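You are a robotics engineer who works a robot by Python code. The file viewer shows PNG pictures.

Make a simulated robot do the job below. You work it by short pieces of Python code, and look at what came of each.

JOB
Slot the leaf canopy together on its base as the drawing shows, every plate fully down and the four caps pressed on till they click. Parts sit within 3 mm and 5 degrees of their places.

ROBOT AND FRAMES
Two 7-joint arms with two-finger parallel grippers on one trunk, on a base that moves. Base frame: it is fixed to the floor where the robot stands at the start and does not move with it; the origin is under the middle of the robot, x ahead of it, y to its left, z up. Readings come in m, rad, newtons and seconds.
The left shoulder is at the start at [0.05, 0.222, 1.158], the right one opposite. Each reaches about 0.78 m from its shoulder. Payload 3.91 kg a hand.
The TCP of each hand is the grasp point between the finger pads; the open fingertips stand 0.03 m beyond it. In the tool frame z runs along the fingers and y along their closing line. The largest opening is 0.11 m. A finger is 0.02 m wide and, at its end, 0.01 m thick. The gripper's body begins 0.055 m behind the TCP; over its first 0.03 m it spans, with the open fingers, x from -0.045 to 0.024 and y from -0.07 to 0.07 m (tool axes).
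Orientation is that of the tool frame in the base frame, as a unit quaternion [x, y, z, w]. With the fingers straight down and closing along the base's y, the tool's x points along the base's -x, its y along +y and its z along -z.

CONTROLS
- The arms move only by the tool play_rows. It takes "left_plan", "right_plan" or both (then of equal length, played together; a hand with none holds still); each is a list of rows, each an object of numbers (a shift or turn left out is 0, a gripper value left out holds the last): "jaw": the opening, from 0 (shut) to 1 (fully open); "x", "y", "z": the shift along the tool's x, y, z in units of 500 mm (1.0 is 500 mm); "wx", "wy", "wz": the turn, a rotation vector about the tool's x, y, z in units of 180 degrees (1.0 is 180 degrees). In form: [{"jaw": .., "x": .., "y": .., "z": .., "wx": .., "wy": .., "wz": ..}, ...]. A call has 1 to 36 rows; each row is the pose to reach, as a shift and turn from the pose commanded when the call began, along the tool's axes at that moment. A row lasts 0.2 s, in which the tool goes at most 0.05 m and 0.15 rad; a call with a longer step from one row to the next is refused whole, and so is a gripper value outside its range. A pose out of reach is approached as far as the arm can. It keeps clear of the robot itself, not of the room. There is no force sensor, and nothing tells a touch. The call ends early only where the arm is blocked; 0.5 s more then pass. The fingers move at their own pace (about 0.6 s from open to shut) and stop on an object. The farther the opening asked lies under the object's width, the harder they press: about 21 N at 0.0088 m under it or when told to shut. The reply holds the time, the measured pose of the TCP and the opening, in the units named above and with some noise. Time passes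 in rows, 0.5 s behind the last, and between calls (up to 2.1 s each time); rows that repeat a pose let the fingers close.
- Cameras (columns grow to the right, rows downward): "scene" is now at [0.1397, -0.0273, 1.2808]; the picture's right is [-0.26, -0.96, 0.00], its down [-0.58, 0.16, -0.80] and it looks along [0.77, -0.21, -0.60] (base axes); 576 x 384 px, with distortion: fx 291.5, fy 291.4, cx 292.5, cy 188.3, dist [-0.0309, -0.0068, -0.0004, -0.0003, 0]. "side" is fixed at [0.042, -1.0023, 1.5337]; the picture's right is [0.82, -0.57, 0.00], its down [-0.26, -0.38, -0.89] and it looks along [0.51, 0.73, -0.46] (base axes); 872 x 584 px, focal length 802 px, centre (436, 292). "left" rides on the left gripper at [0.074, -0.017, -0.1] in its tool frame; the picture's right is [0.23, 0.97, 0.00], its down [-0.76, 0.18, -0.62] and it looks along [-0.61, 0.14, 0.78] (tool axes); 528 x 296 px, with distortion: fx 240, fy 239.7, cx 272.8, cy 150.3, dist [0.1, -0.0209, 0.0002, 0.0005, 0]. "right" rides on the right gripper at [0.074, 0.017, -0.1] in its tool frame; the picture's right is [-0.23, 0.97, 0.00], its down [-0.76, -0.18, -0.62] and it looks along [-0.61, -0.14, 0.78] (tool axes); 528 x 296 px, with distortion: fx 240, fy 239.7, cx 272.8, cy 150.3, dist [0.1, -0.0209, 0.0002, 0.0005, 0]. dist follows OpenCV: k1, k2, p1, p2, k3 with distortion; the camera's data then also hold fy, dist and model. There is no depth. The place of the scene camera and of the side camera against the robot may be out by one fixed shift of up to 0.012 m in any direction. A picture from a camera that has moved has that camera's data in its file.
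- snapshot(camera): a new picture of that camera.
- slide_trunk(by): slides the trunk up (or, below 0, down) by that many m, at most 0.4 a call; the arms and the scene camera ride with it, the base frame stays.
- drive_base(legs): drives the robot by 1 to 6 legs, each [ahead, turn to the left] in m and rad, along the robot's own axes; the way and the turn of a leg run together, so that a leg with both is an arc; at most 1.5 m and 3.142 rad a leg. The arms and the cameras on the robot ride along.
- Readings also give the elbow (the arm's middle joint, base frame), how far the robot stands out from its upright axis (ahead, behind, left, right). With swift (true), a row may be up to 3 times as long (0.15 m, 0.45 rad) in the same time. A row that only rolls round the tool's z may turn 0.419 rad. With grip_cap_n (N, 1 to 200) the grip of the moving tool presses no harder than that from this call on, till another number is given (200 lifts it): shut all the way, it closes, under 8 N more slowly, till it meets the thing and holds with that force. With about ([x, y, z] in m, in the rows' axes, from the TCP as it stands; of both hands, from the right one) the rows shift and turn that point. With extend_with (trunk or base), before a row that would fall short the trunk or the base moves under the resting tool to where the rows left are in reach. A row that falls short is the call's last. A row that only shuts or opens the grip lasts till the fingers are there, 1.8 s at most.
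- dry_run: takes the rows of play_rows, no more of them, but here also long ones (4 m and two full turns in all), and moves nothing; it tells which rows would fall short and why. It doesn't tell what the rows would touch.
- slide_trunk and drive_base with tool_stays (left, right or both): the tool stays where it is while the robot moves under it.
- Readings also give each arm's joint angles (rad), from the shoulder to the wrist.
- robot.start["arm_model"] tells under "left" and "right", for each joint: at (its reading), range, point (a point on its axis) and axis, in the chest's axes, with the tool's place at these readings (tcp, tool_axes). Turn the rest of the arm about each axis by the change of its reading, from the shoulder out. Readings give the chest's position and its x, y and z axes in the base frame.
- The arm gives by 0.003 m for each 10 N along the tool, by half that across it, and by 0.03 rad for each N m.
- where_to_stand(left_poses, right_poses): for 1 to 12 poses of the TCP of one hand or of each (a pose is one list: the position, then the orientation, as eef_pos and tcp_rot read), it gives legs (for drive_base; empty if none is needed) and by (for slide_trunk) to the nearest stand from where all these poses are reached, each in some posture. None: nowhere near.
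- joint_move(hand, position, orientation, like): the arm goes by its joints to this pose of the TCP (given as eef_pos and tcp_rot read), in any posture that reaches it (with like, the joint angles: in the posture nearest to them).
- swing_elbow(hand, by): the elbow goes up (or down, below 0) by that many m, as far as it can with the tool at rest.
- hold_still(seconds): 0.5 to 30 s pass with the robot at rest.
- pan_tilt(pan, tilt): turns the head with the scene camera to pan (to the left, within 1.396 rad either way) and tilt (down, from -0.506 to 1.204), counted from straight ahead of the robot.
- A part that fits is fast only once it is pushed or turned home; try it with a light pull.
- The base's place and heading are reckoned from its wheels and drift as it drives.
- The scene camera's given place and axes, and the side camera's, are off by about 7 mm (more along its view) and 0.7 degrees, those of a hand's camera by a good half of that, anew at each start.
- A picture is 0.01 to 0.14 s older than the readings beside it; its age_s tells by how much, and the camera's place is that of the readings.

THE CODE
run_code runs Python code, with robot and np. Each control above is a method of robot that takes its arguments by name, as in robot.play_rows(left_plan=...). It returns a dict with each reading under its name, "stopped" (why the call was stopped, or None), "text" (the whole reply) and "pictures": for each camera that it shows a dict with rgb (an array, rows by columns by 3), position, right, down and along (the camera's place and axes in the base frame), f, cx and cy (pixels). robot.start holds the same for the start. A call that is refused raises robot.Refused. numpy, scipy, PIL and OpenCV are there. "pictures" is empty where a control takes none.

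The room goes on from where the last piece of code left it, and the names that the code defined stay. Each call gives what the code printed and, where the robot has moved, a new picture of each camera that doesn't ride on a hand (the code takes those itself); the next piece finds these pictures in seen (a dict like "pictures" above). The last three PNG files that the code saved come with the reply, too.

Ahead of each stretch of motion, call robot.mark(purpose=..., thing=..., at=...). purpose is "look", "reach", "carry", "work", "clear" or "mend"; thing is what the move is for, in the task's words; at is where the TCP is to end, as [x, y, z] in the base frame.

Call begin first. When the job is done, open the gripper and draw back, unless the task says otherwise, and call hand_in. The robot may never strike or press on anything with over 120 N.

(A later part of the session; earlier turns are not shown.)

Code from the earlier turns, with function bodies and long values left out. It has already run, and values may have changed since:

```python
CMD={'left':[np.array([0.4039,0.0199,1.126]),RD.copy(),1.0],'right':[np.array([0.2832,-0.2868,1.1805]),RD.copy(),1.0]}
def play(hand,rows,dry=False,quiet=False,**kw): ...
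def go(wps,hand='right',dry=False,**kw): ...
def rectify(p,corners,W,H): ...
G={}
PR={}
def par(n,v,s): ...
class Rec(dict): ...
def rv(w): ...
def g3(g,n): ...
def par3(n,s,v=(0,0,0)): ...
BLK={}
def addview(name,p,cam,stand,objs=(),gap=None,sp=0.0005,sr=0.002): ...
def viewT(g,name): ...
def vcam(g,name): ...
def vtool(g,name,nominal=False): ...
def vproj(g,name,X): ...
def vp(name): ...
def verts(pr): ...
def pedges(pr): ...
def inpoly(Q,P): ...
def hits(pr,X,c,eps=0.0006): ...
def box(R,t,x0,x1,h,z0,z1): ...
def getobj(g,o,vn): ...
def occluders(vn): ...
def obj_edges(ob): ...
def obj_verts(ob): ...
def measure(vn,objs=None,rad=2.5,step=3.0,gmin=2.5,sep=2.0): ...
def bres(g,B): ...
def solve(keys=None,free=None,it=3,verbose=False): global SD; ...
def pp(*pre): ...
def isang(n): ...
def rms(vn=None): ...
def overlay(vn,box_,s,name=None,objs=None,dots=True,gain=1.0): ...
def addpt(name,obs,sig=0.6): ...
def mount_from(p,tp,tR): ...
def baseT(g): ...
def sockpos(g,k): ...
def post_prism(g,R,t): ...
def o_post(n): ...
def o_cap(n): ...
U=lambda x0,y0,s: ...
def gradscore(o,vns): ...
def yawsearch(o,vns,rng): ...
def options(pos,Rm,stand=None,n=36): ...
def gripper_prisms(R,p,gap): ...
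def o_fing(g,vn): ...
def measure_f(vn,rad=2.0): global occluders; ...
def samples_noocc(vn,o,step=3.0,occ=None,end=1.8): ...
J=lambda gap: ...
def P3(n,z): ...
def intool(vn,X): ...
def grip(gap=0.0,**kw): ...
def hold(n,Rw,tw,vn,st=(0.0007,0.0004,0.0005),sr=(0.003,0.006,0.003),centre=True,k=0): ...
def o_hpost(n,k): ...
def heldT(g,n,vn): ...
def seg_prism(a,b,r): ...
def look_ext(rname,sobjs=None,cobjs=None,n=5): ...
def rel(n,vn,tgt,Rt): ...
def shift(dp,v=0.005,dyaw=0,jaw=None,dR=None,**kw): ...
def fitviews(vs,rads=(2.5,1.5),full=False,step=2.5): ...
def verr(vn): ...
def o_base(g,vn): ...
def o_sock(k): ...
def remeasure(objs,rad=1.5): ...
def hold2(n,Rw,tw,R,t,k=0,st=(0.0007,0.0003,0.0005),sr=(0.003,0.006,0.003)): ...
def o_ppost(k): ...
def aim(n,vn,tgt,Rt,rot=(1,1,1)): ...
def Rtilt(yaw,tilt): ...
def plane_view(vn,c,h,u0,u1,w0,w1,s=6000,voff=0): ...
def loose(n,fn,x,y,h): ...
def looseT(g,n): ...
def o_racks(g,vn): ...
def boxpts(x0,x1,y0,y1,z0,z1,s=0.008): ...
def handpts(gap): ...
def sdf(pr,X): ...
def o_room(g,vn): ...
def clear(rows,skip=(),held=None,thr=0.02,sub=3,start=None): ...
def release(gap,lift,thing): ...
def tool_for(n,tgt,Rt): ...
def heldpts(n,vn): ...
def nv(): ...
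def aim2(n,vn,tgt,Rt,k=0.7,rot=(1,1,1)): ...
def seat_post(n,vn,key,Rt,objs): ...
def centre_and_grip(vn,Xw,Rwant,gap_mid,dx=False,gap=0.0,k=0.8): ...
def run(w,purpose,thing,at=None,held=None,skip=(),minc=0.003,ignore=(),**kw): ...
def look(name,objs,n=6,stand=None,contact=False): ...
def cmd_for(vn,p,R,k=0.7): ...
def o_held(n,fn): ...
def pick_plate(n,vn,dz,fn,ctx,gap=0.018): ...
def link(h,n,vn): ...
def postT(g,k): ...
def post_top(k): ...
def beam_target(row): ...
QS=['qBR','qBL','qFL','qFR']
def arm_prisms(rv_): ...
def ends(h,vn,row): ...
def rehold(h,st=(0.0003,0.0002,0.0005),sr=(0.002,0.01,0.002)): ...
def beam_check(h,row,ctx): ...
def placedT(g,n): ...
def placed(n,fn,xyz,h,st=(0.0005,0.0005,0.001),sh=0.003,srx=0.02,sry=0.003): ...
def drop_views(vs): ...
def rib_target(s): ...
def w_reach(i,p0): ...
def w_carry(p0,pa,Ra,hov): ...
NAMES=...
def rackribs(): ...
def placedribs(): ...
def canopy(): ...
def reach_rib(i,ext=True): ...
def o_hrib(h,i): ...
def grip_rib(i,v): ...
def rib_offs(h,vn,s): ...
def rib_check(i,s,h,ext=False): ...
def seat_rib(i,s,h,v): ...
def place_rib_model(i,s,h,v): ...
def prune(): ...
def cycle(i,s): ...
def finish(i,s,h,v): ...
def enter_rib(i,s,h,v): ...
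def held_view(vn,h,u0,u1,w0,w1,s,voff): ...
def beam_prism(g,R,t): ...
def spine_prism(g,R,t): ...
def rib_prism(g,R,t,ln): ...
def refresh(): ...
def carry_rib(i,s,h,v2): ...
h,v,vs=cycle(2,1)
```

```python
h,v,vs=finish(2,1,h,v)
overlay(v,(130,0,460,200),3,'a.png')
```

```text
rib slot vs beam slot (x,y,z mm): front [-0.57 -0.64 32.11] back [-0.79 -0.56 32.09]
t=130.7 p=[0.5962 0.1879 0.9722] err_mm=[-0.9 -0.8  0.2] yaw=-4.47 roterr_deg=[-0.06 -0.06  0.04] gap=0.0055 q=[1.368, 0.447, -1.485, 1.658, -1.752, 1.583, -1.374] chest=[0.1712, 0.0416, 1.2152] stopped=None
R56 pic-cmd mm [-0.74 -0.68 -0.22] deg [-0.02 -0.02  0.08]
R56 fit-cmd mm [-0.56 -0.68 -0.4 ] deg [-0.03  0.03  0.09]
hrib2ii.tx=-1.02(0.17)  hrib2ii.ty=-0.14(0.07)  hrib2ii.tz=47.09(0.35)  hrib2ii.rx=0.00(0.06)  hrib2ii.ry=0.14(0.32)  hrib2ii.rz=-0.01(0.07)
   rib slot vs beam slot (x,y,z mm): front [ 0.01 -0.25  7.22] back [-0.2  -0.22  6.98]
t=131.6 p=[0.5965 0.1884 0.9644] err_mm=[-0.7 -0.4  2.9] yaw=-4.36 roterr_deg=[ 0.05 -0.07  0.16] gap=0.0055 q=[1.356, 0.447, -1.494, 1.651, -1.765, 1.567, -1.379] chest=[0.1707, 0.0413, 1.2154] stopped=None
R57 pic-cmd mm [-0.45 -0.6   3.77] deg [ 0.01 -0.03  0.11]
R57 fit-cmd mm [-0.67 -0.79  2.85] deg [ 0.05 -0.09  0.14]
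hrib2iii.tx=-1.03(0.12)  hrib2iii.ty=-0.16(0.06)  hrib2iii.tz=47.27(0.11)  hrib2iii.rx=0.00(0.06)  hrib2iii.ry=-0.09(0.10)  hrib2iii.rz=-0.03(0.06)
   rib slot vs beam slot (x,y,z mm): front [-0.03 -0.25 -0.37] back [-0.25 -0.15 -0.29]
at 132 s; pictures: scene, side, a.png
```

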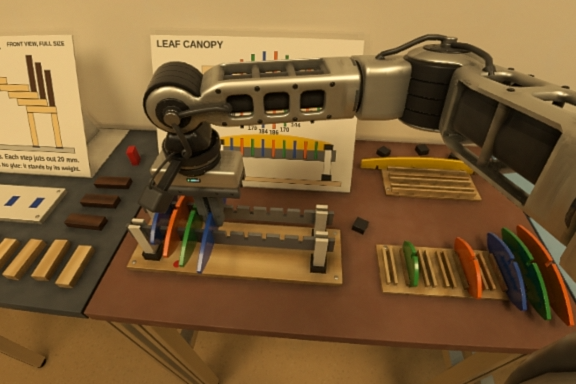

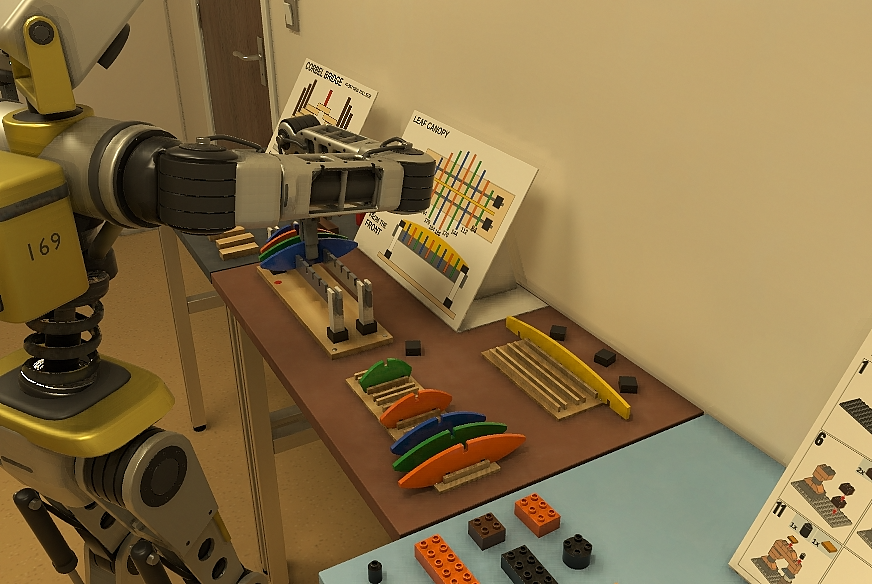

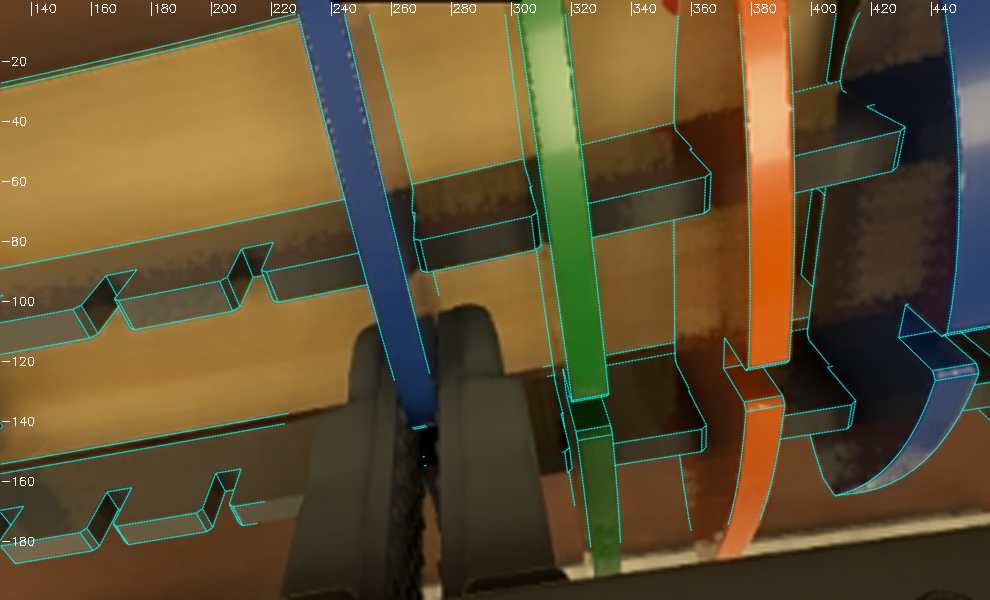

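```python
release(0.016,0.0025,NAMES[2])
h,v,vs=cycle(8,0)
overlay(v,(0,0,528,296),2,'a.png')
```

```text
t=132.4 p=[0.5964 0.187  0.9633] err_mm=[-0.8 -1.8 -0.7] yaw=-4.36 roterr_deg=[ 0.16 -0.18  0.16] gap=0.0157 q=[1.354, 0.449, -1.494, 1.656, -1.766, 1.567, -1.377] chest=[0.1712, 0.0415, 1.2152] stopped=None
clearance mm (row of 18): hand-pr6 3.9(0), hand-pr5 4.0(0), hand-rib7 5.1(17), hand-rib8 6.8(17), hand-racks 11.5(17), hand-pF 12.5(0), hand-pB 13.6(0)
t=136.5 p=[ 0.5323 -0.359   0.9027] err_mm=[-0.5 -0.5  0.5] yaw=-4.81 roterr_deg=[0.   0.   0.28] gap=0.0197 q=[1.269, 2.183, -1.918, 2.053, -1.696, 0.965, -2.693] chest=[0.171, 0.0429, 1.2167] stopped=None
R58 pic-cmd mm [-0.51 -1.66 -1.1 ] deg [0.14 0.18 0.17]
R58 fit-cmd mm [-0.24 -0.9  -0.28] deg [0.03 0.01 0.21]
rib8.x=532.76(0.03)  rib8.y=-358.71(0.04)  rib8.h=-5.09(0.02)  rib8.rx=-0.17(0.06)
rib in tool [-0.18  0.72 47.72]
t=137.7 p=[ 0.5322 -0.3579  0.9025] err_mm=[-0.6 -0.   0.3] yaw=-5.04 roterr_deg=[0.01 0.11 0.05] gap=0.0057 q=[1.269, 2.183, -1.918, 2.056, -1.698, 0.965, -2.683] chest=[0.1709, 0.0429, 1.2167] stopped=None
hrib8 in hand [-0.18  0.72 47.72] [ 0.19 -0.01  0.21]
R59 pic-cmd mm [-0.45  0.21 -0.43] deg [0.05 0.07 0.  ]
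R59 fit-cmd mm [-0.78 -0.39  0.12] deg [-0.03 -0.01 -0.07]
hrib8.tx=-0.91(0.15)  hrib8.ty=-0.11(0.08)  hrib8.tz=48.12(0.17)  hrib8.rx=-0.05(0.08)  hrib8.ry=0.01(0.06)  hrib8.rz=0.13(0.06)
clearance mm (row of 18): held-racks -0.3(0), held-pB 6.5(17), held-pF 6.7(17), held-table 8.9(0), hand-rib7 11.7(0), hand-pr5 13.5(17), hand-racks 15.0(0)
t=141.7 p=[0.5942 0.1602 0.9966] err_mm=[ 0.1 -0.2 -0.9] yaw=-4.59 roterr_deg=[-0.18 -0.09 -0.17] gap=0.0057 q=[1.353, 0.536, -1.408, 1.773, -1.745, 1.656, -1.356] chest=[0.1708, 0.0417, 1.2203] stopped=None
R60 pic-cmd mm [-0.59 -0.4  -1.07] deg [-0.14  0.03 -0.26]
R60 fit-cmd mm [-0.49 -0.27 -0.74] deg [-0.12 -0.03 -0.18]
hrib8i.tx=-0.64(0.10)  hrib8i.ty=-0.07(0.06)  hrib8i.tz=47.84(0.10)  hrib8i.rx=-0.03(0.06)  hrib8i.ry=0.02(0.08)  hrib8i.rz=-0.04(0.05)
pF.tx=-25.94(0.07)  pF.ty=-0.71(0.10)  pF.tz=52.52(0.10)  pF.h=-90.04(0.03)  pF.rx=0.30(0.10)  pF.ry=0.08(0.03)
pB.tx=26.30(0.09)  pB.ty=-0.01(0.09)  pB.tz=52.43(0.10)  pB.h=-90.05(0.03)  pB.rx=0.52(0.13)  pB.ry=-0.04(0.03)
   rib slot vs beam slot (x,y,z mm): front [-0.64 -0.11 31.52] back [-0.81 -0.28 31.65]
hrib8i:0.13 pF:0.09 pB:0.10
at 142 s; pictures: scene, side, a.png
```

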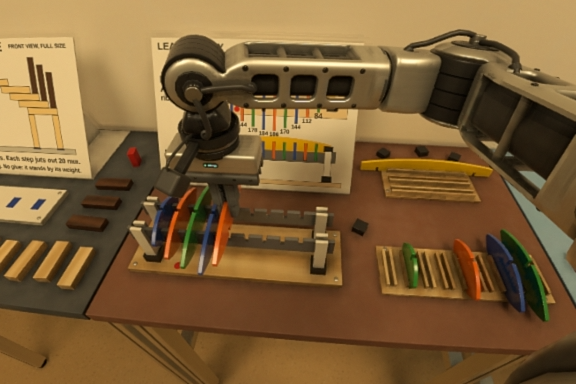

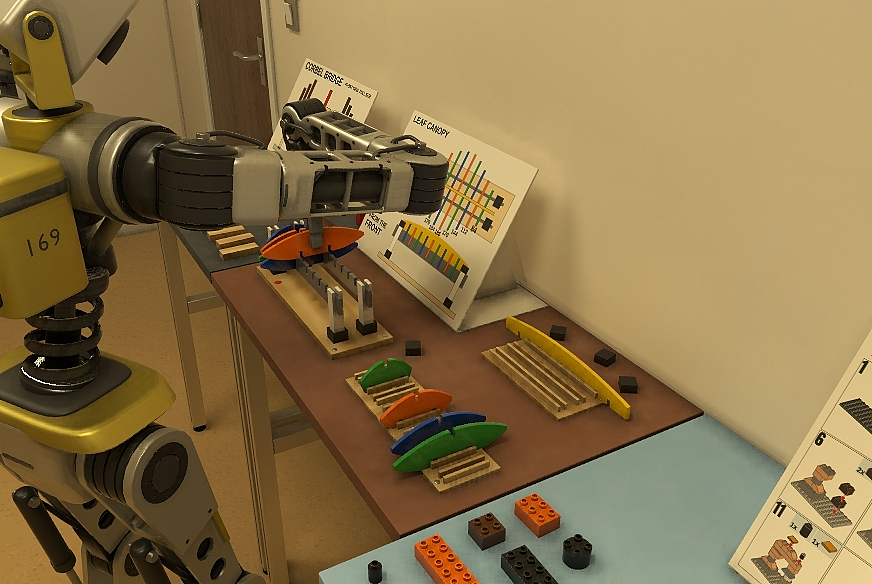

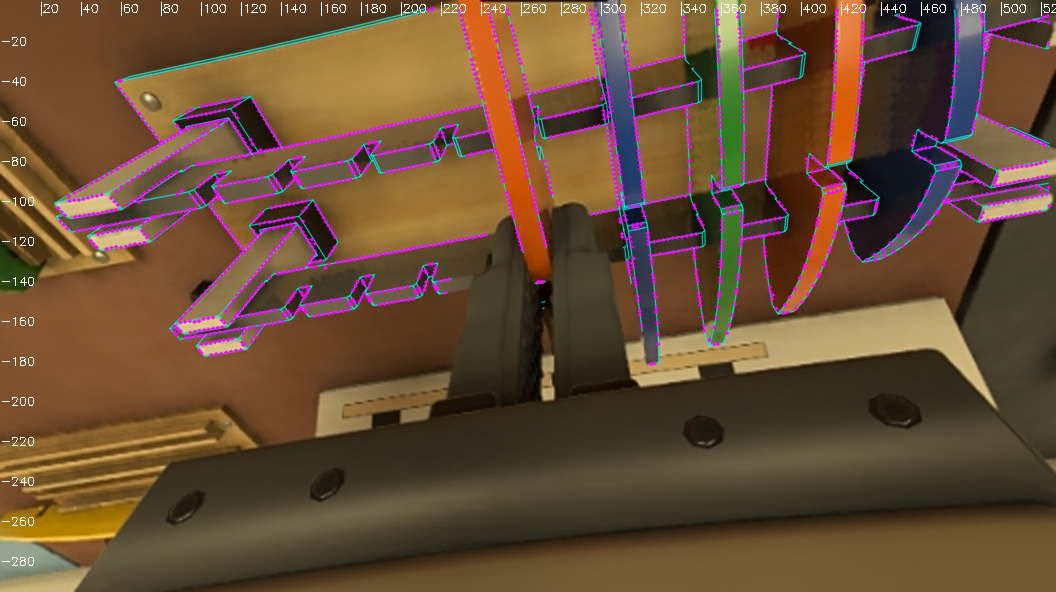

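```python
h,v,vs=finish(8,0,h,v)
overlay(v,(130,0,460,200),3,'a.png')
```

```text
rib slot vs beam slot (x,y,z mm): front [-0.64 -0.11 31.52] back [-0.81 -0.28 31.65]
t=143.3 p=[0.5961 0.1605 0.9731] err_mm=[ 1.3 -0.  -0.3] yaw=-4.13 roterr_deg=[-0.2  -0.02  0.07] gap=0.0057 q=[1.314, 0.534, -1.436, 1.759, -1.787, 1.614, -1.374] chest=[0.1707, 0.0417, 1.2203] stopped=None
R61 pic-cmd mm [ 0.09 -0.21 -0.65] deg [-0.03  0.03 -0.05]
R61 fit-cmd mm [-0.44 -0.27 -0.13] deg [-0.19 -0.03  0.02]
hrib8ii.tx=-0.75(0.18)  hrib8ii.ty=-0.08(0.07)  hrib8ii.tz=48.28(0.35)  hrib8ii.rx=-0.09(0.07)  hrib8ii.ry=-0.02(0.32)  hrib8ii.rz=-0.08(0.07)
   rib slot vs beam slot (x,y,z mm): front [ 0.13 -0.2   7.57] back [-0.05  0.04  7.7 ]
t=144.2 p=[0.5943 0.1609 0.965 ] err_mm=[-0.4  0.3  2.1] yaw=-4.13 roterr_deg=[-0.09 -0.02  0.07] gap=0.0057 q=[1.299, 0.534, -1.445, 1.752, -1.803, 1.597, -1.379] chest=[0.1705, 0.0416, 1.2204] stopped=None
R62 pic-cmd mm [-0.77  0.46  3.02] deg [-0.14 -0.07 -0.05]
R62 fit-cmd mm [-0.51 -0.29  2.11] deg [-0.1  -0.03  0.01]
hrib8iii.tx=-0.71(0.11)  hrib8iii.ty=-0.08(0.06)  hrib8iii.tz=48.33(0.11)  hrib8iii.rx=-0.10(0.06)  hrib8iii.ry=0.10(0.11)  hrib8iii.rz=-0.05(0.06)
   rib slot vs beam slot (x,y,z mm): front [-0.03 -0.11 -0.69] back [-0.21  0.1  -0.68]
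at 144 s; pictures: scene, side, a.png
```

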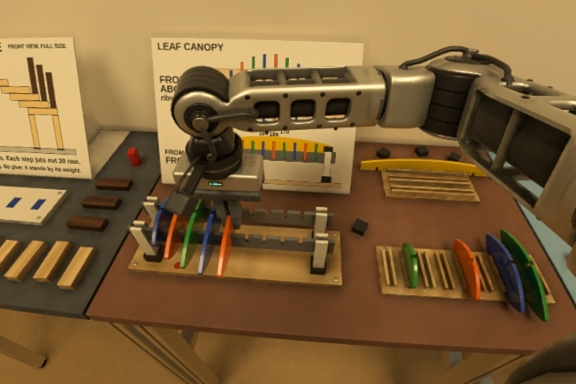

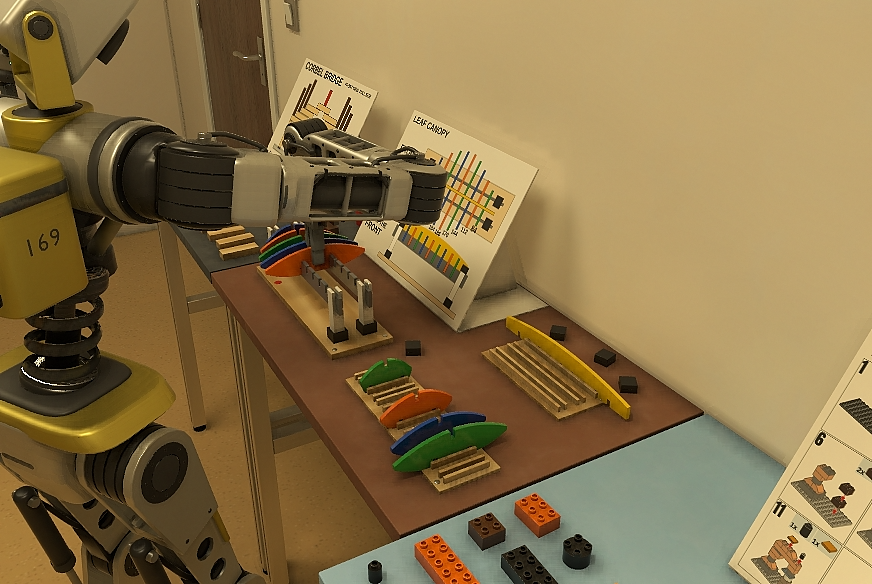

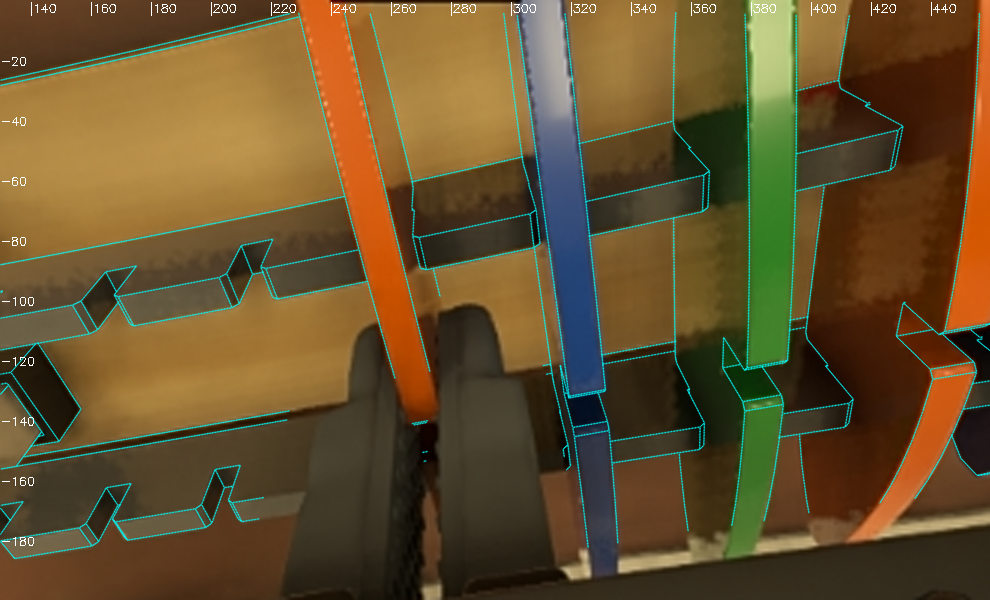

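```python
release(0.016,0.002,NAMES[8])
h,v,vs=cycle(7,-1)
overlay(v,(0,0,528,296),2,'a.png')
```

```text
t=145.0 p=[0.5941 0.1605 0.9647] err_mm=[-0.6 -0.1 -0.2] yaw=-4.13 roterr_deg=[-0.09 -0.02  0.07] gap=0.0159 q=[1.299, 0.536, -1.445, 1.754, -1.803, 1.599, -1.377] chest=[0.1707, 0.0417, 1.2203] stopped=None
clearance mm (row of 17): hand-pr4 4.5(0), hand-pr5 4.6(0), hand-rib6 5.2(16), hand-rib7 6.9(16), hand-racks 11.5(16), hand-pF 12.6(0), hand-pB 13.2(0)
t=148.8 p=[ 0.5355 -0.3285  0.8996] err_mm=[-0.2 -1.6 -2.6] yaw=-5.04 roterr_deg=[0.01 0.11 0.16] gap=0.0196 q=[1.124, 2.108, -1.848, 2.122, -1.733, 0.89, -2.525] chest=[0.1714, 0.0416, 1.2214] stopped=None
R63 pic-cmd mm [-0.35 -2.54 -1.43] deg [0.03 0.15 0.1 ]
R63 fit-cmd mm [-1.   -1.08 -0.93] deg [-0.12  0.09  0.15]
rib7.x=535.67(0.02)  rib7.y=-327.07(0.04)  rib7.h=-5.19(0.02)  rib7.rx=-0.21(0.05)
rib in tool [-0.96  1.08 47.07]
t=150.0 p=[ 0.535  -0.3248  0.9009] err_mm=[-0.8  1.2 -1.3] yaw=-4.93 roterr_deg=[0.   0.   0.28] gap=0.0058 q=[1.159, 2.11, -1.868, 2.126, -1.747, 0.908, -2.52] chest=[0.172, 0.0421, 1.2225] stopped=None
hrib7 in hand [-0.96  1.08 47.07] [ 0.08 -0.07  0.14]
R64 pic-cmd mm [-0.41  0.35 -1.6 ] deg [0.08 0.2  0.1 ]
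R64 fit-cmd mm [-1.25 -0.15  0.06] deg [-0.08  0.07  0.11]
hrib7.tx=-1.55(0.15)  hrib7.ty=-0.28(0.08)  hrib7.tz=48.02(0.16)  hrib7.rx=0.02(0.09)  hrib7.ry=-0.06(0.07)  hrib7.rz=0.06(0.08)
clearance mm (row of 16): held-racks -0.3(0), held-pF 6.6(15), held-pB 6.6(15), held-table 9.3(0), hand-rib6 11.8(0), hand-pr4 13.6(15), hand-racks 15.3(0)
t=153.6 p=[0.5909 0.1308 0.9975] err_mm=[ 0.  -1.7  0.2] yaw=-4.59 roterr_deg=[-0.17  0.06 -0.25] gap=0.0058 q=[1.319, 0.627, -1.37, 1.874, -1.747, 1.682, -1.356] chest=[0.1706, 0.0425, 1.2192] stopped=None
R65 pic-cmd mm [ 0.7  -0.41  0.56] deg [-0.2   0.07 -0.22]
R65 fit-cmd mm [ 0.07 -0.94  0.24] deg [-0.21  0.04 -0.2 ]
hrib7i.tx=-1.28(0.11)  hrib7i.ty=-0.14(0.06)  hrib7i.tz=47.15(0.11)  hrib7i.rx=0.03(0.06)  hrib7i.ry=-0.11(0.08)  hrib7i.rz=-0.01(0.05)
pF.tx=-26.04(0.08)  pF.ty=-0.61(0.09)  pF.tz=52.61(0.10)  pF.h=-90.00(0.03)  pF.rx=0.28(0.10)  pF.ry=0.08(0.03)
pB.tx=26.23(0.09)  pB.ty=0.06(0.08)  pB.tz=52.57(0.10)  pB.h=-90.03(0.04)  pB.rx=0.47(0.14)  pB.ry=-0.04(0.03)
   rib slot vs beam slot (x,y,z mm): front [-0.08 -1.08 32.99] back [-0.29 -1.18 33.  ]
hrib7i:0.13 pF:0.09 pB:0.10
at 154 s; pictures: scene, side, a.png
```

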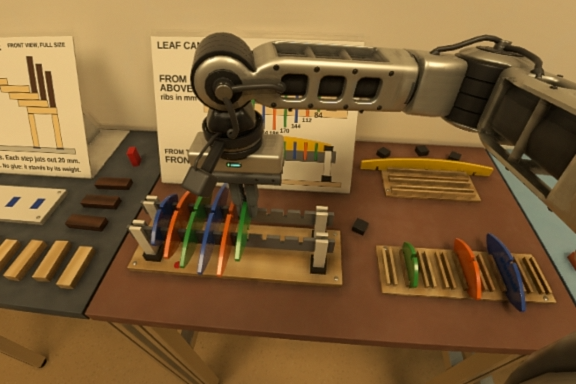

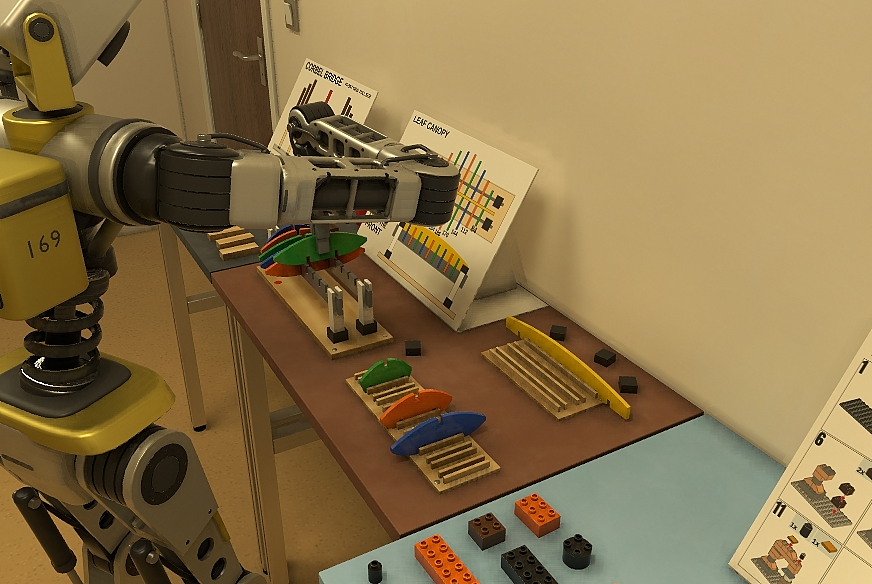

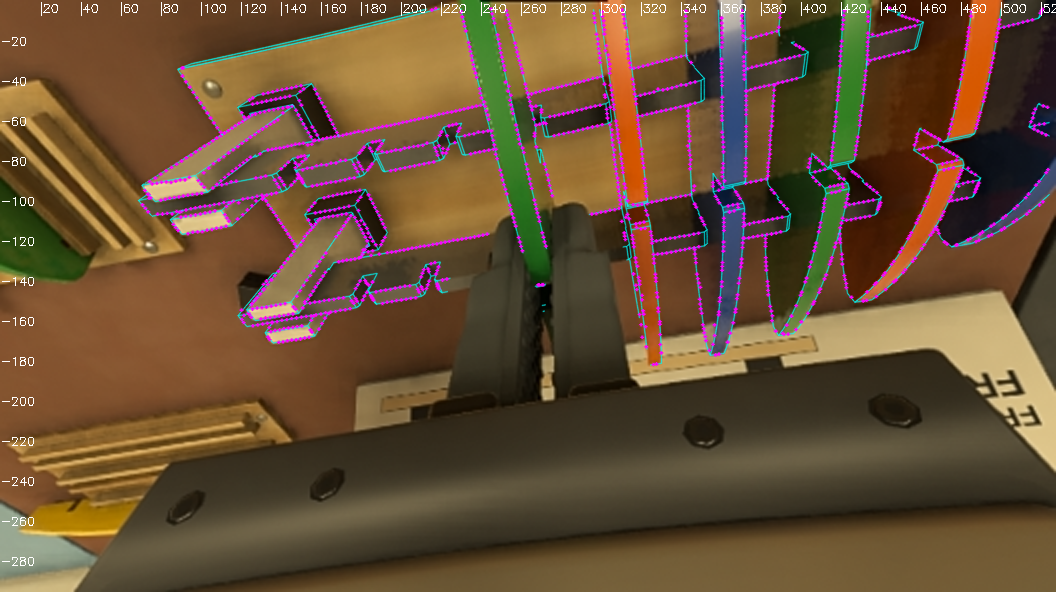

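```python
h,v,vs=finish(7,-1,h,v)
overlay(v,(130,0,460,200),3,'a.png')
```

```text
rib slot vs beam slot (x,y,z mm): front [-0.08 -1.08 32.99] back [-0.29 -1.18 33.  ]
t=155.0 p=[0.5927 0.1325 0.9712] err_mm=[ 1.6 -0.9 -0.7] yaw=-4.13 roterr_deg=[0.1  0.04 0.06] gap=0.0058 q=[1.274, 0.628, -1.398, 1.862, -1.799, 1.627, -1.375] chest=[0.1706, 0.0425, 1.2192] stopped=None
R66 pic-cmd mm [-0.25 -0.28 -0.26] deg [ 0.15  0.05 -0.01]
R66 fit-cmd mm [ 0.19 -1.06 -0.19] deg [0.15 0.08 0.12]
hrib7ii.tx=-1.20(0.17)  hrib7ii.ty=-0.15(0.07)  hrib7ii.tz=47.25(0.36)  hrib7ii.rx=0.03(0.07)  hrib7ii.ry=-0.24(0.32)  hrib7ii.rz=-0.01(0.07)
   rib slot vs beam slot (x,y,z mm): front [-0.   -0.1   6.96] back [-0.22  0.22  7.  ]
t=155.8 p=[0.5913 0.1332 0.9654] err_mm=[ 0.2 -0.2  4. ] yaw=-3.90 roterr_deg=[ 0.21 -0.08  0.29] gap=0.0058 q=[1.26, 0.627, -1.407, 1.857, -1.817, 1.613, -1.379] chest=[0.1703, 0.0414, 1.2197] stopped=None
R67 pic-cmd mm [ 0.94 -0.11  3.48] deg [ 0.17 -0.06 -0.04]
R67 fit-cmd mm [ 0.1  -0.91  3.21] deg [ 0.16 -0.05  0.12]
hrib7iii.tx=-1.23(0.12)  hrib7iii.ty=-0.19(0.06)  hrib7iii.tz=47.57(0.11)  hrib7iii.rx=0.01(0.07)  hrib7iii.ry=-0.13(0.12)  hrib7iii.rz=-0.00(0.06)
   rib slot vs beam slot (x,y,z mm): front [ 0.03 -0.05 -0.47] back [-0.19  0.26 -0.41]
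at 156 s; pictures: scene, side, a.png
```

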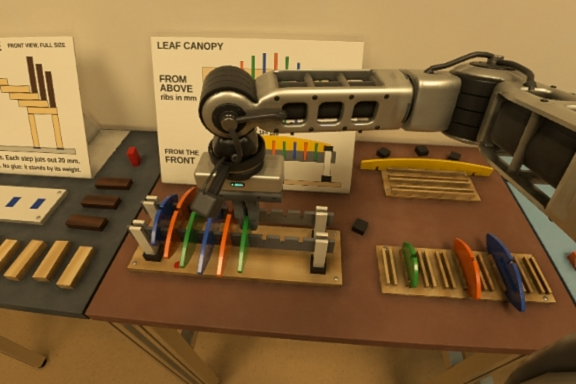

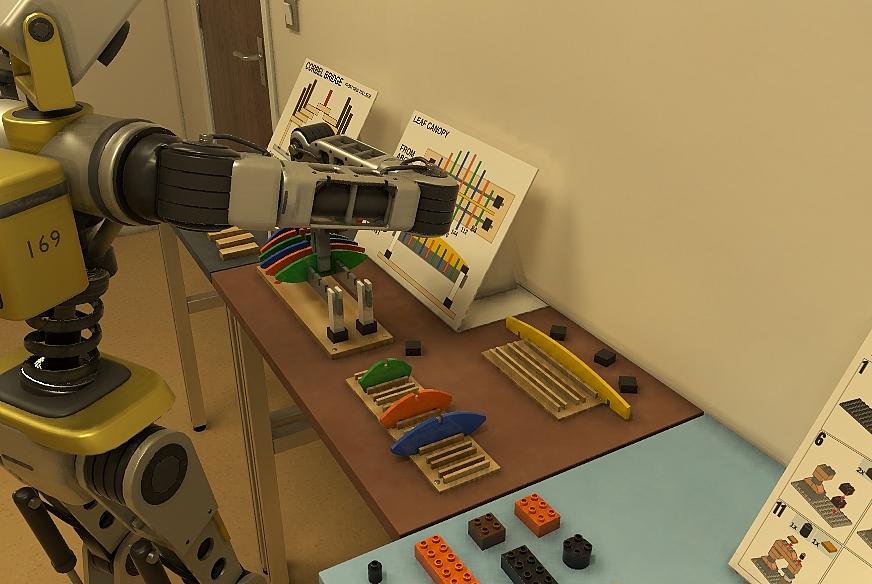

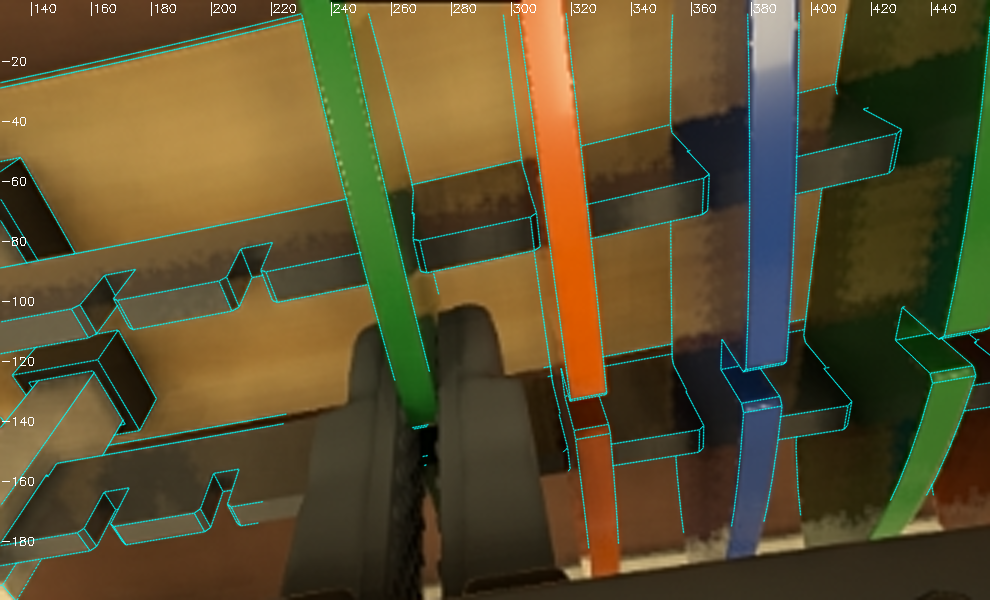

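```python
release(0.016,0.0025,NAMES[7])
h,v,vs=cycle(6,-2)
overlay(v,(0,0,528,296),2,'a.png')
```

```text
t=156.4 p=[0.5909 0.1329 0.9632] err_mm=[-0.2 -0.5 -0.7] yaw=-3.90 roterr_deg=[ 0.21 -0.08  0.29] gap=0.0154 q=[1.26, 0.627, -1.408, 1.857, -1.819, 1.613, -1.377] chest=[0.1708, 0.0417, 1.2194] stopped=None
clearance mm (row of 16): hand-pr4 3.7(0), hand-pr3 4.1(0), hand-rib6 6.9(15), hand-racks 11.5(15), hand-pF 11.6(0), hand-pB 14.4(0)
t=160.1 p=[ 0.5385 -0.2958  0.9013] err_mm=[-0.  -0.8 -0.9] yaw=-5.04 roterr_deg=[ 0.22 -0.12  0.15] gap=0.0196 q=[1.056, 2.049, -1.784, 2.192, -1.794, 0.887, -2.368] chest=[0.1709, 0.0419, 1.2211] stopped=None
R68 pic-cmd mm [-0.29 -0.94 -0.83] deg [ 0.12 -0.19  0.16]
R68 fit-cmd mm [-0.65 -0.74 -0.1 ] deg [ 0.04 -0.2   0.16]
rib6.x=538.54(0.02)  rib6.y=-295.19(0.02)  rib6.h=-5.19(0.01)  rib6.rx=-0.18(0.04)
rib in tool [-0.42  0.59 47.9 ]
t=161.2 p=[ 0.5389 -0.2948  0.9021] err_mm=[ 0.3 -0.3 -0.1] yaw=-5.04 roterr_deg=[ 0.22 -0.12  0.15] gap=0.0055 q=[1.054, 2.047, -1.784, 2.196, -1.798, 0.887, -2.363] chest=[0.1709, 0.0418, 1.2211] stopped=None
hrib6 in hand [-0.42  0.59 47.9 ] [0.24 0.2  0.15]
R69 pic-cmd mm [-0.35 -0.22  0.04] deg [ 0.21 -0.2   0.1 ]
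R69 fit-cmd mm [-0.93 -0.51  0.05] deg [ 0.08 -0.11  0.23]
hrib6.tx=-0.78(0.20)  hrib6.ty=-0.24(0.08)  hrib6.tz=48.11(0.24)  hrib6.rx=-0.02(0.10)  hrib6.ry=0.10(0.09)  hrib6.rz=0.03(0.07)
clearance mm (row of 15): held-racks 0.1(0), held-pB 6.6(14), held-pF 6.7(14), held-table 9.0(0), hand-pr3 13.8(14), hand-racks 15.1(0)
t=164.6 p=[0.5879 0.1034 0.9968] err_mm=[-1.1 -1.3 -0.7] yaw=-4.47 roterr_deg=[-0.17 -0.   -0.09] gap=0.0055 q=[1.265, 0.714, -1.323, 1.969, -1.77, 1.7, -1.36] chest=[0.171, 0.0419, 1.2206] stopped=None
R70 pic-cmd mm [-1.61 -0.27 -0.99] deg [-0.1   0.08 -0.2 ]
R70 fit-cmd mm [-1.21 -0.4  -0.72] deg [-0.1  -0.02 -0.12]
hrib6i.tx=-0.68(0.10)  hrib6i.ty=-0.19(0.06)  hrib6i.tz=47.65(0.12)  hrib6i.rx=0.02(0.07)  hrib6i.ry=0.10(0.09)  hrib6i.rz=0.04(0.06)
pF.tx=-26.09(0.08)  pF.ty=-0.62(0.09)  pF.tz=52.57(0.10)  pF.h=-90.05(0.03)  pF.rx=0.22(0.10)  pF.ry=0.08(0.03)
pB.tx=26.05(0.10)  pB.ty=0.09(0.09)  pB.tz=52.54(0.10)  pB.h=-90.07(0.04)  pB.rx=0.47(0.15)  pB.ry=-0.04(0.03)
   rib slot vs beam slot (x,y,z mm): front [-1.17 -0.52 31.81] back [-1.23 -0.69 31.75]
hrib6i:0.13 pF:0.08 pB:0.10
at 165 s; pictures: scene, side, a.png
```

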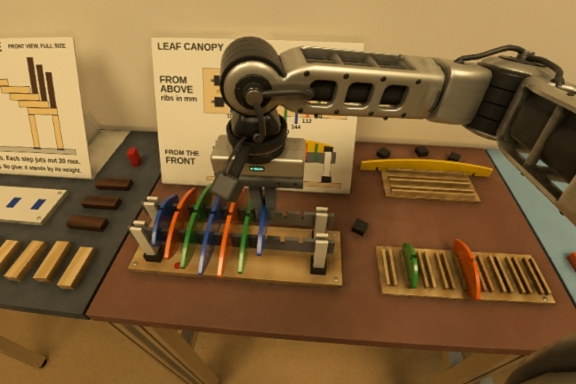

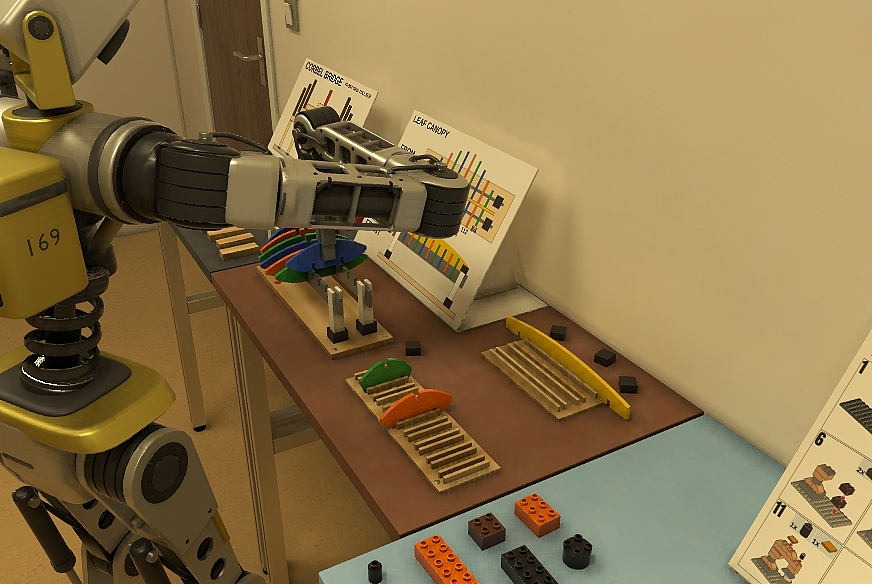

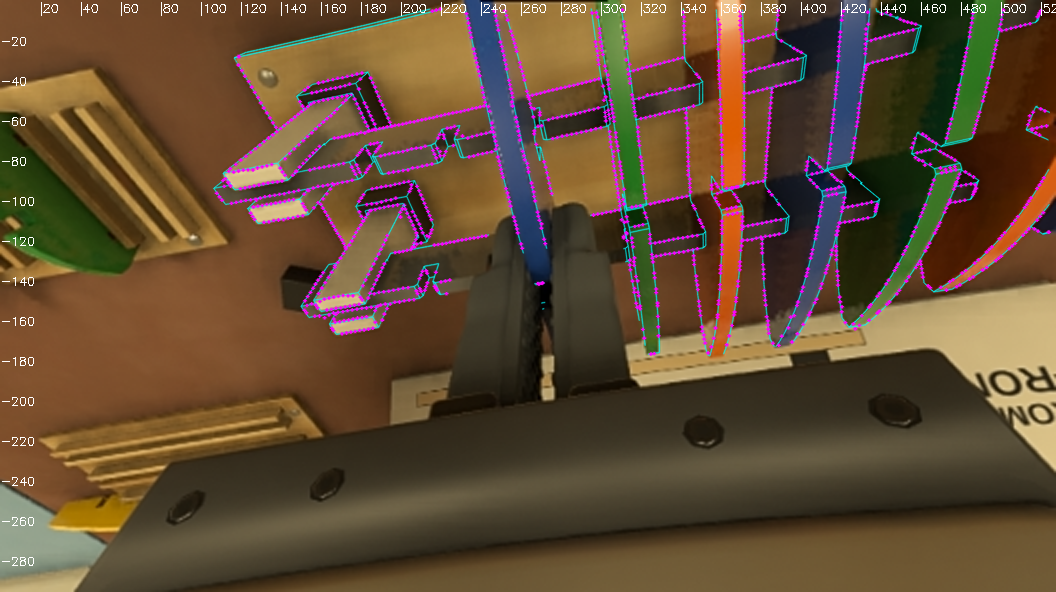

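```python
h,v,vs=finish(6,-2,h,v)
overlay(v,(130,0,460,200),3,'a.png')
```

```text
rib slot vs beam slot (x,y,z mm): front [-1.17 -0.52 31.81] back [-1.23 -0.69 31.75]
t=166.3 p=[0.59   0.105  0.9726] err_mm=[-0.1 -0.1 -0.6] yaw=-4.01 roterr_deg=[-0.12 -0.04  0.15] gap=0.0055 q=[1.223, 0.712, -1.353, 1.948, -1.82, 1.655, -1.386] chest=[0.1709, 0.0418, 1.2206] stopped=None
R71 pic-cmd mm [-2.14  0.24  0.76] deg [-0.19 -0.12  0.06]
R71 fit-cmd mm [-0.68 -0.28 -0.23] deg [-0.17 -0.12  0.1 ]
hrib6ii.tx=-0.73(0.17)  hrib6ii.ty=-0.16(0.07)  hrib6ii.tz=47.68(0.35)  hrib6ii.rx=0.01(0.07)  hrib6ii.ry=0.21(0.33)  hrib6ii.rz=0.03(0.07)
   rib slot vs beam slot (x,y,z mm): front [0.55 0.02 7.97] back [0.49 0.26 7.87]
t=167.0 p=[0.59   0.1046 0.9647] err_mm=[ 0.2 -0.5  2. ] yaw=-4.01 roterr_deg=[-0.13 -0.15  0.15] gap=0.0055 q=[1.21, 0.71, -1.363, 1.943, -1.84, 1.639, -1.389] chest=[0.1707, 0.0418, 1.2207] stopped=None
R72 pic-cmd mm [-1.15 -0.04  1.43] deg [-0.15 -0.11  0.05]
R72 fit-cmd mm [-0.5  -0.35  1.83] deg [-0.14 -0.14  0.12]
hrib6iii.tx=-0.61(0.12)  hrib6iii.ty=-0.18(0.07)  hrib6iii.tz=47.59(0.12)  hrib6iii.rx=0.02(0.07)  hrib6iii.ry=0.11(0.17)  hrib6iii.rz=0.04(0.06)
   rib slot vs beam slot (x,y,z mm): front [ 0.3  -0.11 -0.43] back [ 0.24  0.15 -0.42]
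at 167 s; pictures: scene, side, a.png
```

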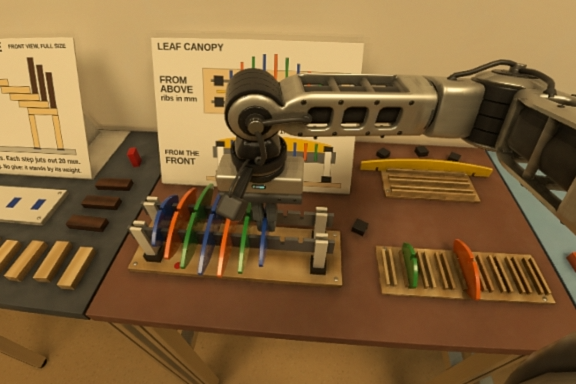

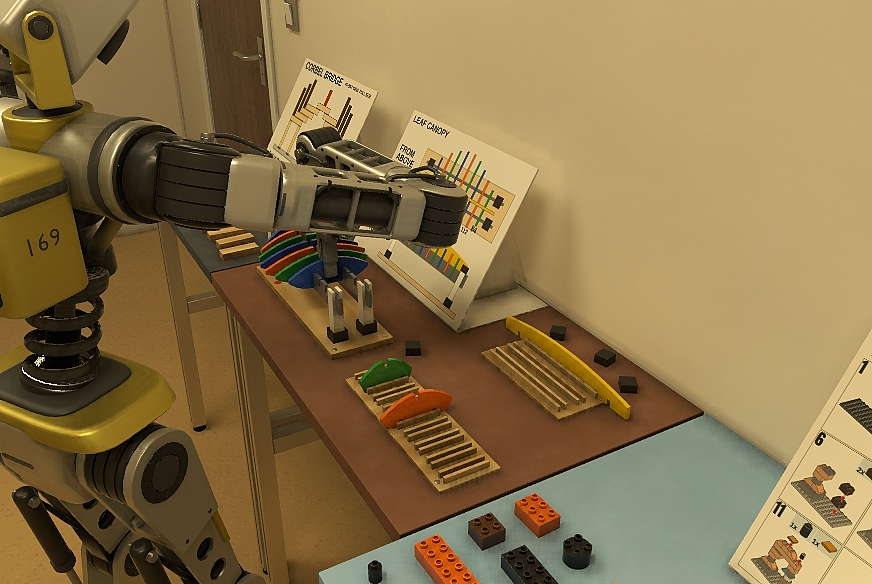

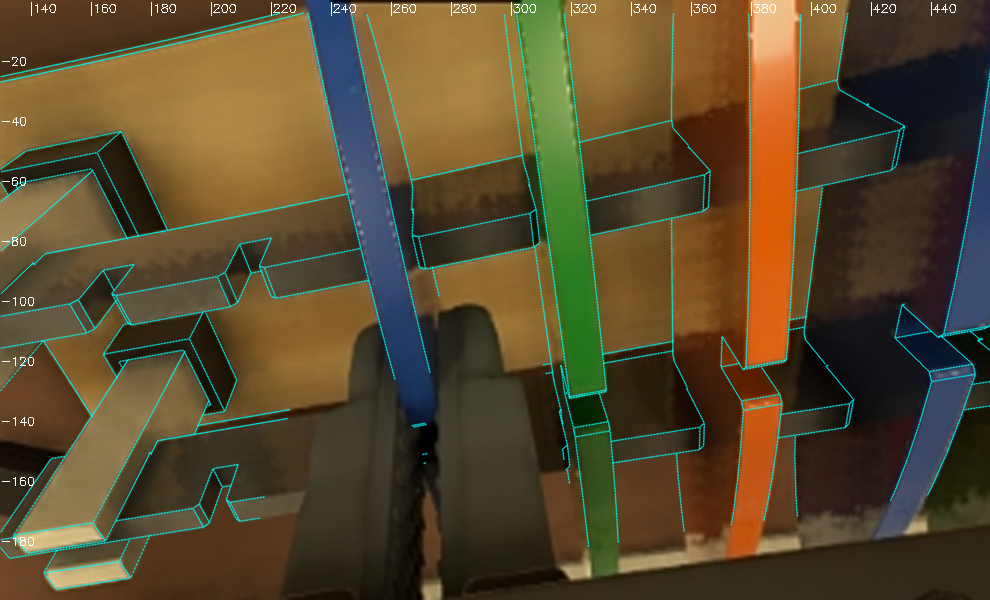

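```python
release(0.016,0.002,NAMES[6])
h,v,vs=cycle(4,-3)
overlay(v,(0,0,528,296),2,'a.png')
```

```text
t=167.6 p=[0.5883 0.1033 0.9639] err_mm=[-1.5 -1.8 -0.8] yaw=-4.01 roterr_deg=[-0.13 -0.15  0.15] gap=0.0156 q=[1.21, 0.716, -1.363, 1.946, -1.84, 1.639, -1.388] chest=[0.1706, 0.0416, 1.2205] stopped=None
clearance mm (row of 14): hand-pr3 4.3(0), hand-pr2 4.4(0), hand-rib4 7.0(13), hand-racks 11.5(13), hand-pB 12.8(0), hand-pF 12.9(0)
t=170.8 p=[ 0.5437 -0.2324  0.9016] err_mm=[-0.6 -1.1 -0.6] yaw=-5.27 roterr_deg=[-0.1   0.23 -0.12] gap=0.0198 q=[0.941, 1.899, -1.627, 2.293, -1.887, 0.958, -2.068] chest=[0.1704, 0.0419, 1.2187] stopped=None
R73 pic-cmd mm [-1.36 -0.87 -1.56] deg [-0.08  0.21 -0.4 ]
R73 fit-cmd mm [-0.49 -1.08 -0.9 ] deg [-0.04  0.19 -0.24]
rib4.x=544.29(0.01)  rib4.y=-231.35(0.02)  rib4.h=-5.16(0.01)  rib4.rx=-0.06(0.03)
rib in tool [-0.54  1.12 47.09]
t=172.0 p=[ 0.5443 -0.2309  0.9021] err_mm=[-0.1 -0.5 -0.1] yaw=-5.27 roterr_deg=[-0.1   0.23 -0.12] gap=0.0058 q=[0.941, 1.899, -1.623, 2.297, -1.885, 0.963, -2.065] chest=[0.1703, 0.0419, 1.2187] stopped=None
hrib4 in hand [-0.54  1.12 47.09] [ 0.   -0.18 -0.24]
R74 pic-cmd mm [-0.42 -1.81  0.85] deg [-0.07  0.28 -0.29]
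R74 fit-cmd mm [-0.73 -0.9   0.08] deg [-0.07  0.11 -0.13]
hrib4.tx=-0.83(0.08)  hrib4.ty=-0.32(0.08)  hrib4.tz=48.04(0.20)  hrib4.rx=0.00(0.09)  hrib4.ry=-0.10(0.08)  hrib4.rz=-0.09(0.08)
clearance mm (row of 13): held-racks -0.3(0), held-pB 6.5(12), held-pF 6.7(12), held-table 9.0(0), hand-pr2 13.6(12), hand-racks 15.1(0)
t=175.1 p=[0.5861 0.0772 0.9976] err_mm=[-0.3  0.4  0.2] yaw=-4.59 roterr_deg=[ 0.05 -0.1  -0.25] gap=0.0058 q=[1.243, 0.808, -1.295, 2.047, -1.754, 1.702, -1.379] chest=[0.1707, 0.0422, 1.2186] stopped=None
R75 pic-cmd mm [-0.03 -0.79  0.95] deg [-0.05  0.16 -0.24]
R75 fit-cmd mm [-0.47 -0.1  -0.04] deg [ 0.04  0.02 -0.16]
hrib4i.tx=-0.70(0.07)  hrib4i.ty=-0.19(0.07)  hrib4i.tz=49.28(0.13)  hrib4i.rx=0.06(0.08)  hrib4i.ry=-0.20(0.10)  hrib4i.rz=0.01(0.07)
pF.tx=-26.08(0.09)  pF.ty=-0.67(0.09)  pF.tz=52.56(0.11)  pF.h=-90.03(0.03)  pF.rx=0.30(0.11)  pF.ry=0.08(0.03)
pB.tx=26.11(0.11)  pB.ty=0.17(0.10)  pB.tz=52.45(0.11)  pB.h=-90.08(0.04)  pB.rx=0.51(0.15)  pB.ry=-0.05(0.03)
   rib slot vs beam slot (x,y,z mm): front [-0.69 -0.02 30.77] back [-0.76 -0.28 30.76]
hrib4i:0.13 pF:0.10 pB:0.09
at 175 s; pictures: scene, side, a.png
```

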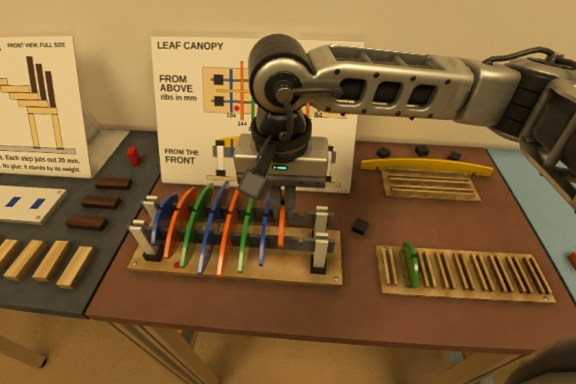

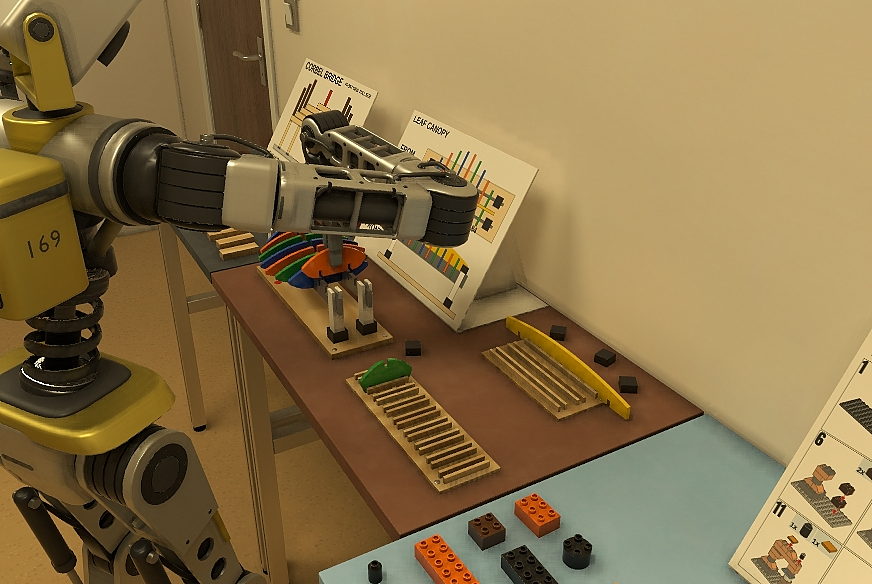

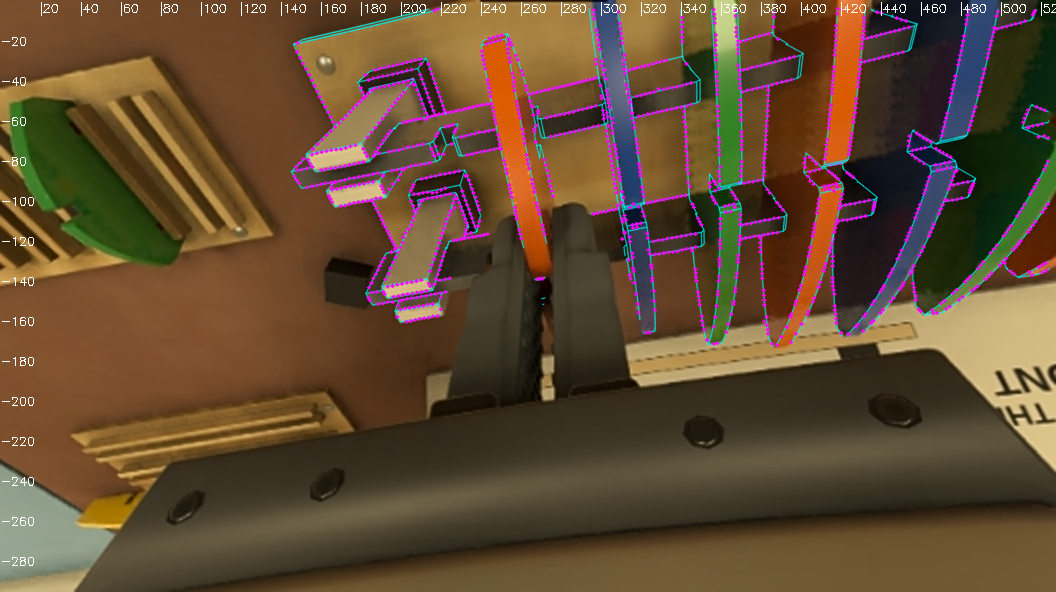

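```python
h,v,vs=finish(4,-3,h,v)
overlay(v,(130,0,460,200),3,'a.png')
```

```text
rib slot vs beam slot (x,y,z mm): front [-0.69 -0.02 30.77] back [-0.76 -0.28 30.76]
t=176.6 p=[0.5869 0.0769 0.9748] err_mm=[-0.1 -0.   0.6] yaw=-4.01 roterr_deg=[0.09 0.06 0.  ] gap=0.0058 q=[1.199, 0.81, -1.325, 2.033, -1.808, 1.655, -1.401] chest=[0.1707, 0.0422, 1.2186] stopped=None
R76 pic-cmd mm [-0.44 -0.88 -0.22] deg [ 0.07  0.01 -0.03]
R76 fit-cmd mm [-0.58 -0.2  -0.29] deg [ 0.12 -0.07 -0.03]
hrib4ii.tx=-0.72(0.12)  hrib4ii.ty=-0.20(0.08)  hrib4ii.tz=49.40(0.29)  hrib4ii.rx=0.08(0.08)  hrib4ii.ry=-0.25(0.29)  hrib4ii.rz=0.01(0.08)
   rib slot vs beam slot (x,y,z mm): front [-0.12 -0.15  7.1 ] back [-0.19  0.01  7.15]
t=177.5 p=[0.5866 0.0765 0.9671] err_mm=[-0.5 -0.4  3.4] yaw=-3.90 roterr_deg=[ 0.08 -0.17  0.12] gap=0.0058 q=[1.185, 0.808, -1.333, 2.026, -1.827, 1.641, -1.407] chest=[0.1702, 0.042, 1.2188] stopped=None
R77 pic-cmd mm [-0.69  0.15  3.1 ] deg [ 0.17 -0.04 -0.05]
R77 fit-cmd mm [-0.61 -0.17  2.84] deg [ 0.13 -0.17 -0.  ]
hrib4iii.tx=-0.74(0.11)  hrib4iii.ty=-0.20(0.07)  hrib4iii.tz=49.59(0.19)  hrib4iii.rx=0.06(0.08)  hrib4iii.ry=-0.17(0.23)  hrib4iii.rz=0.00(0.08)
   rib slot vs beam slot (x,y,z mm): front [-0.04 -0.11 -0.47] back [-0.11  0.07 -0.4 ]
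at 178 s; pictures: scene, side, a.png
```

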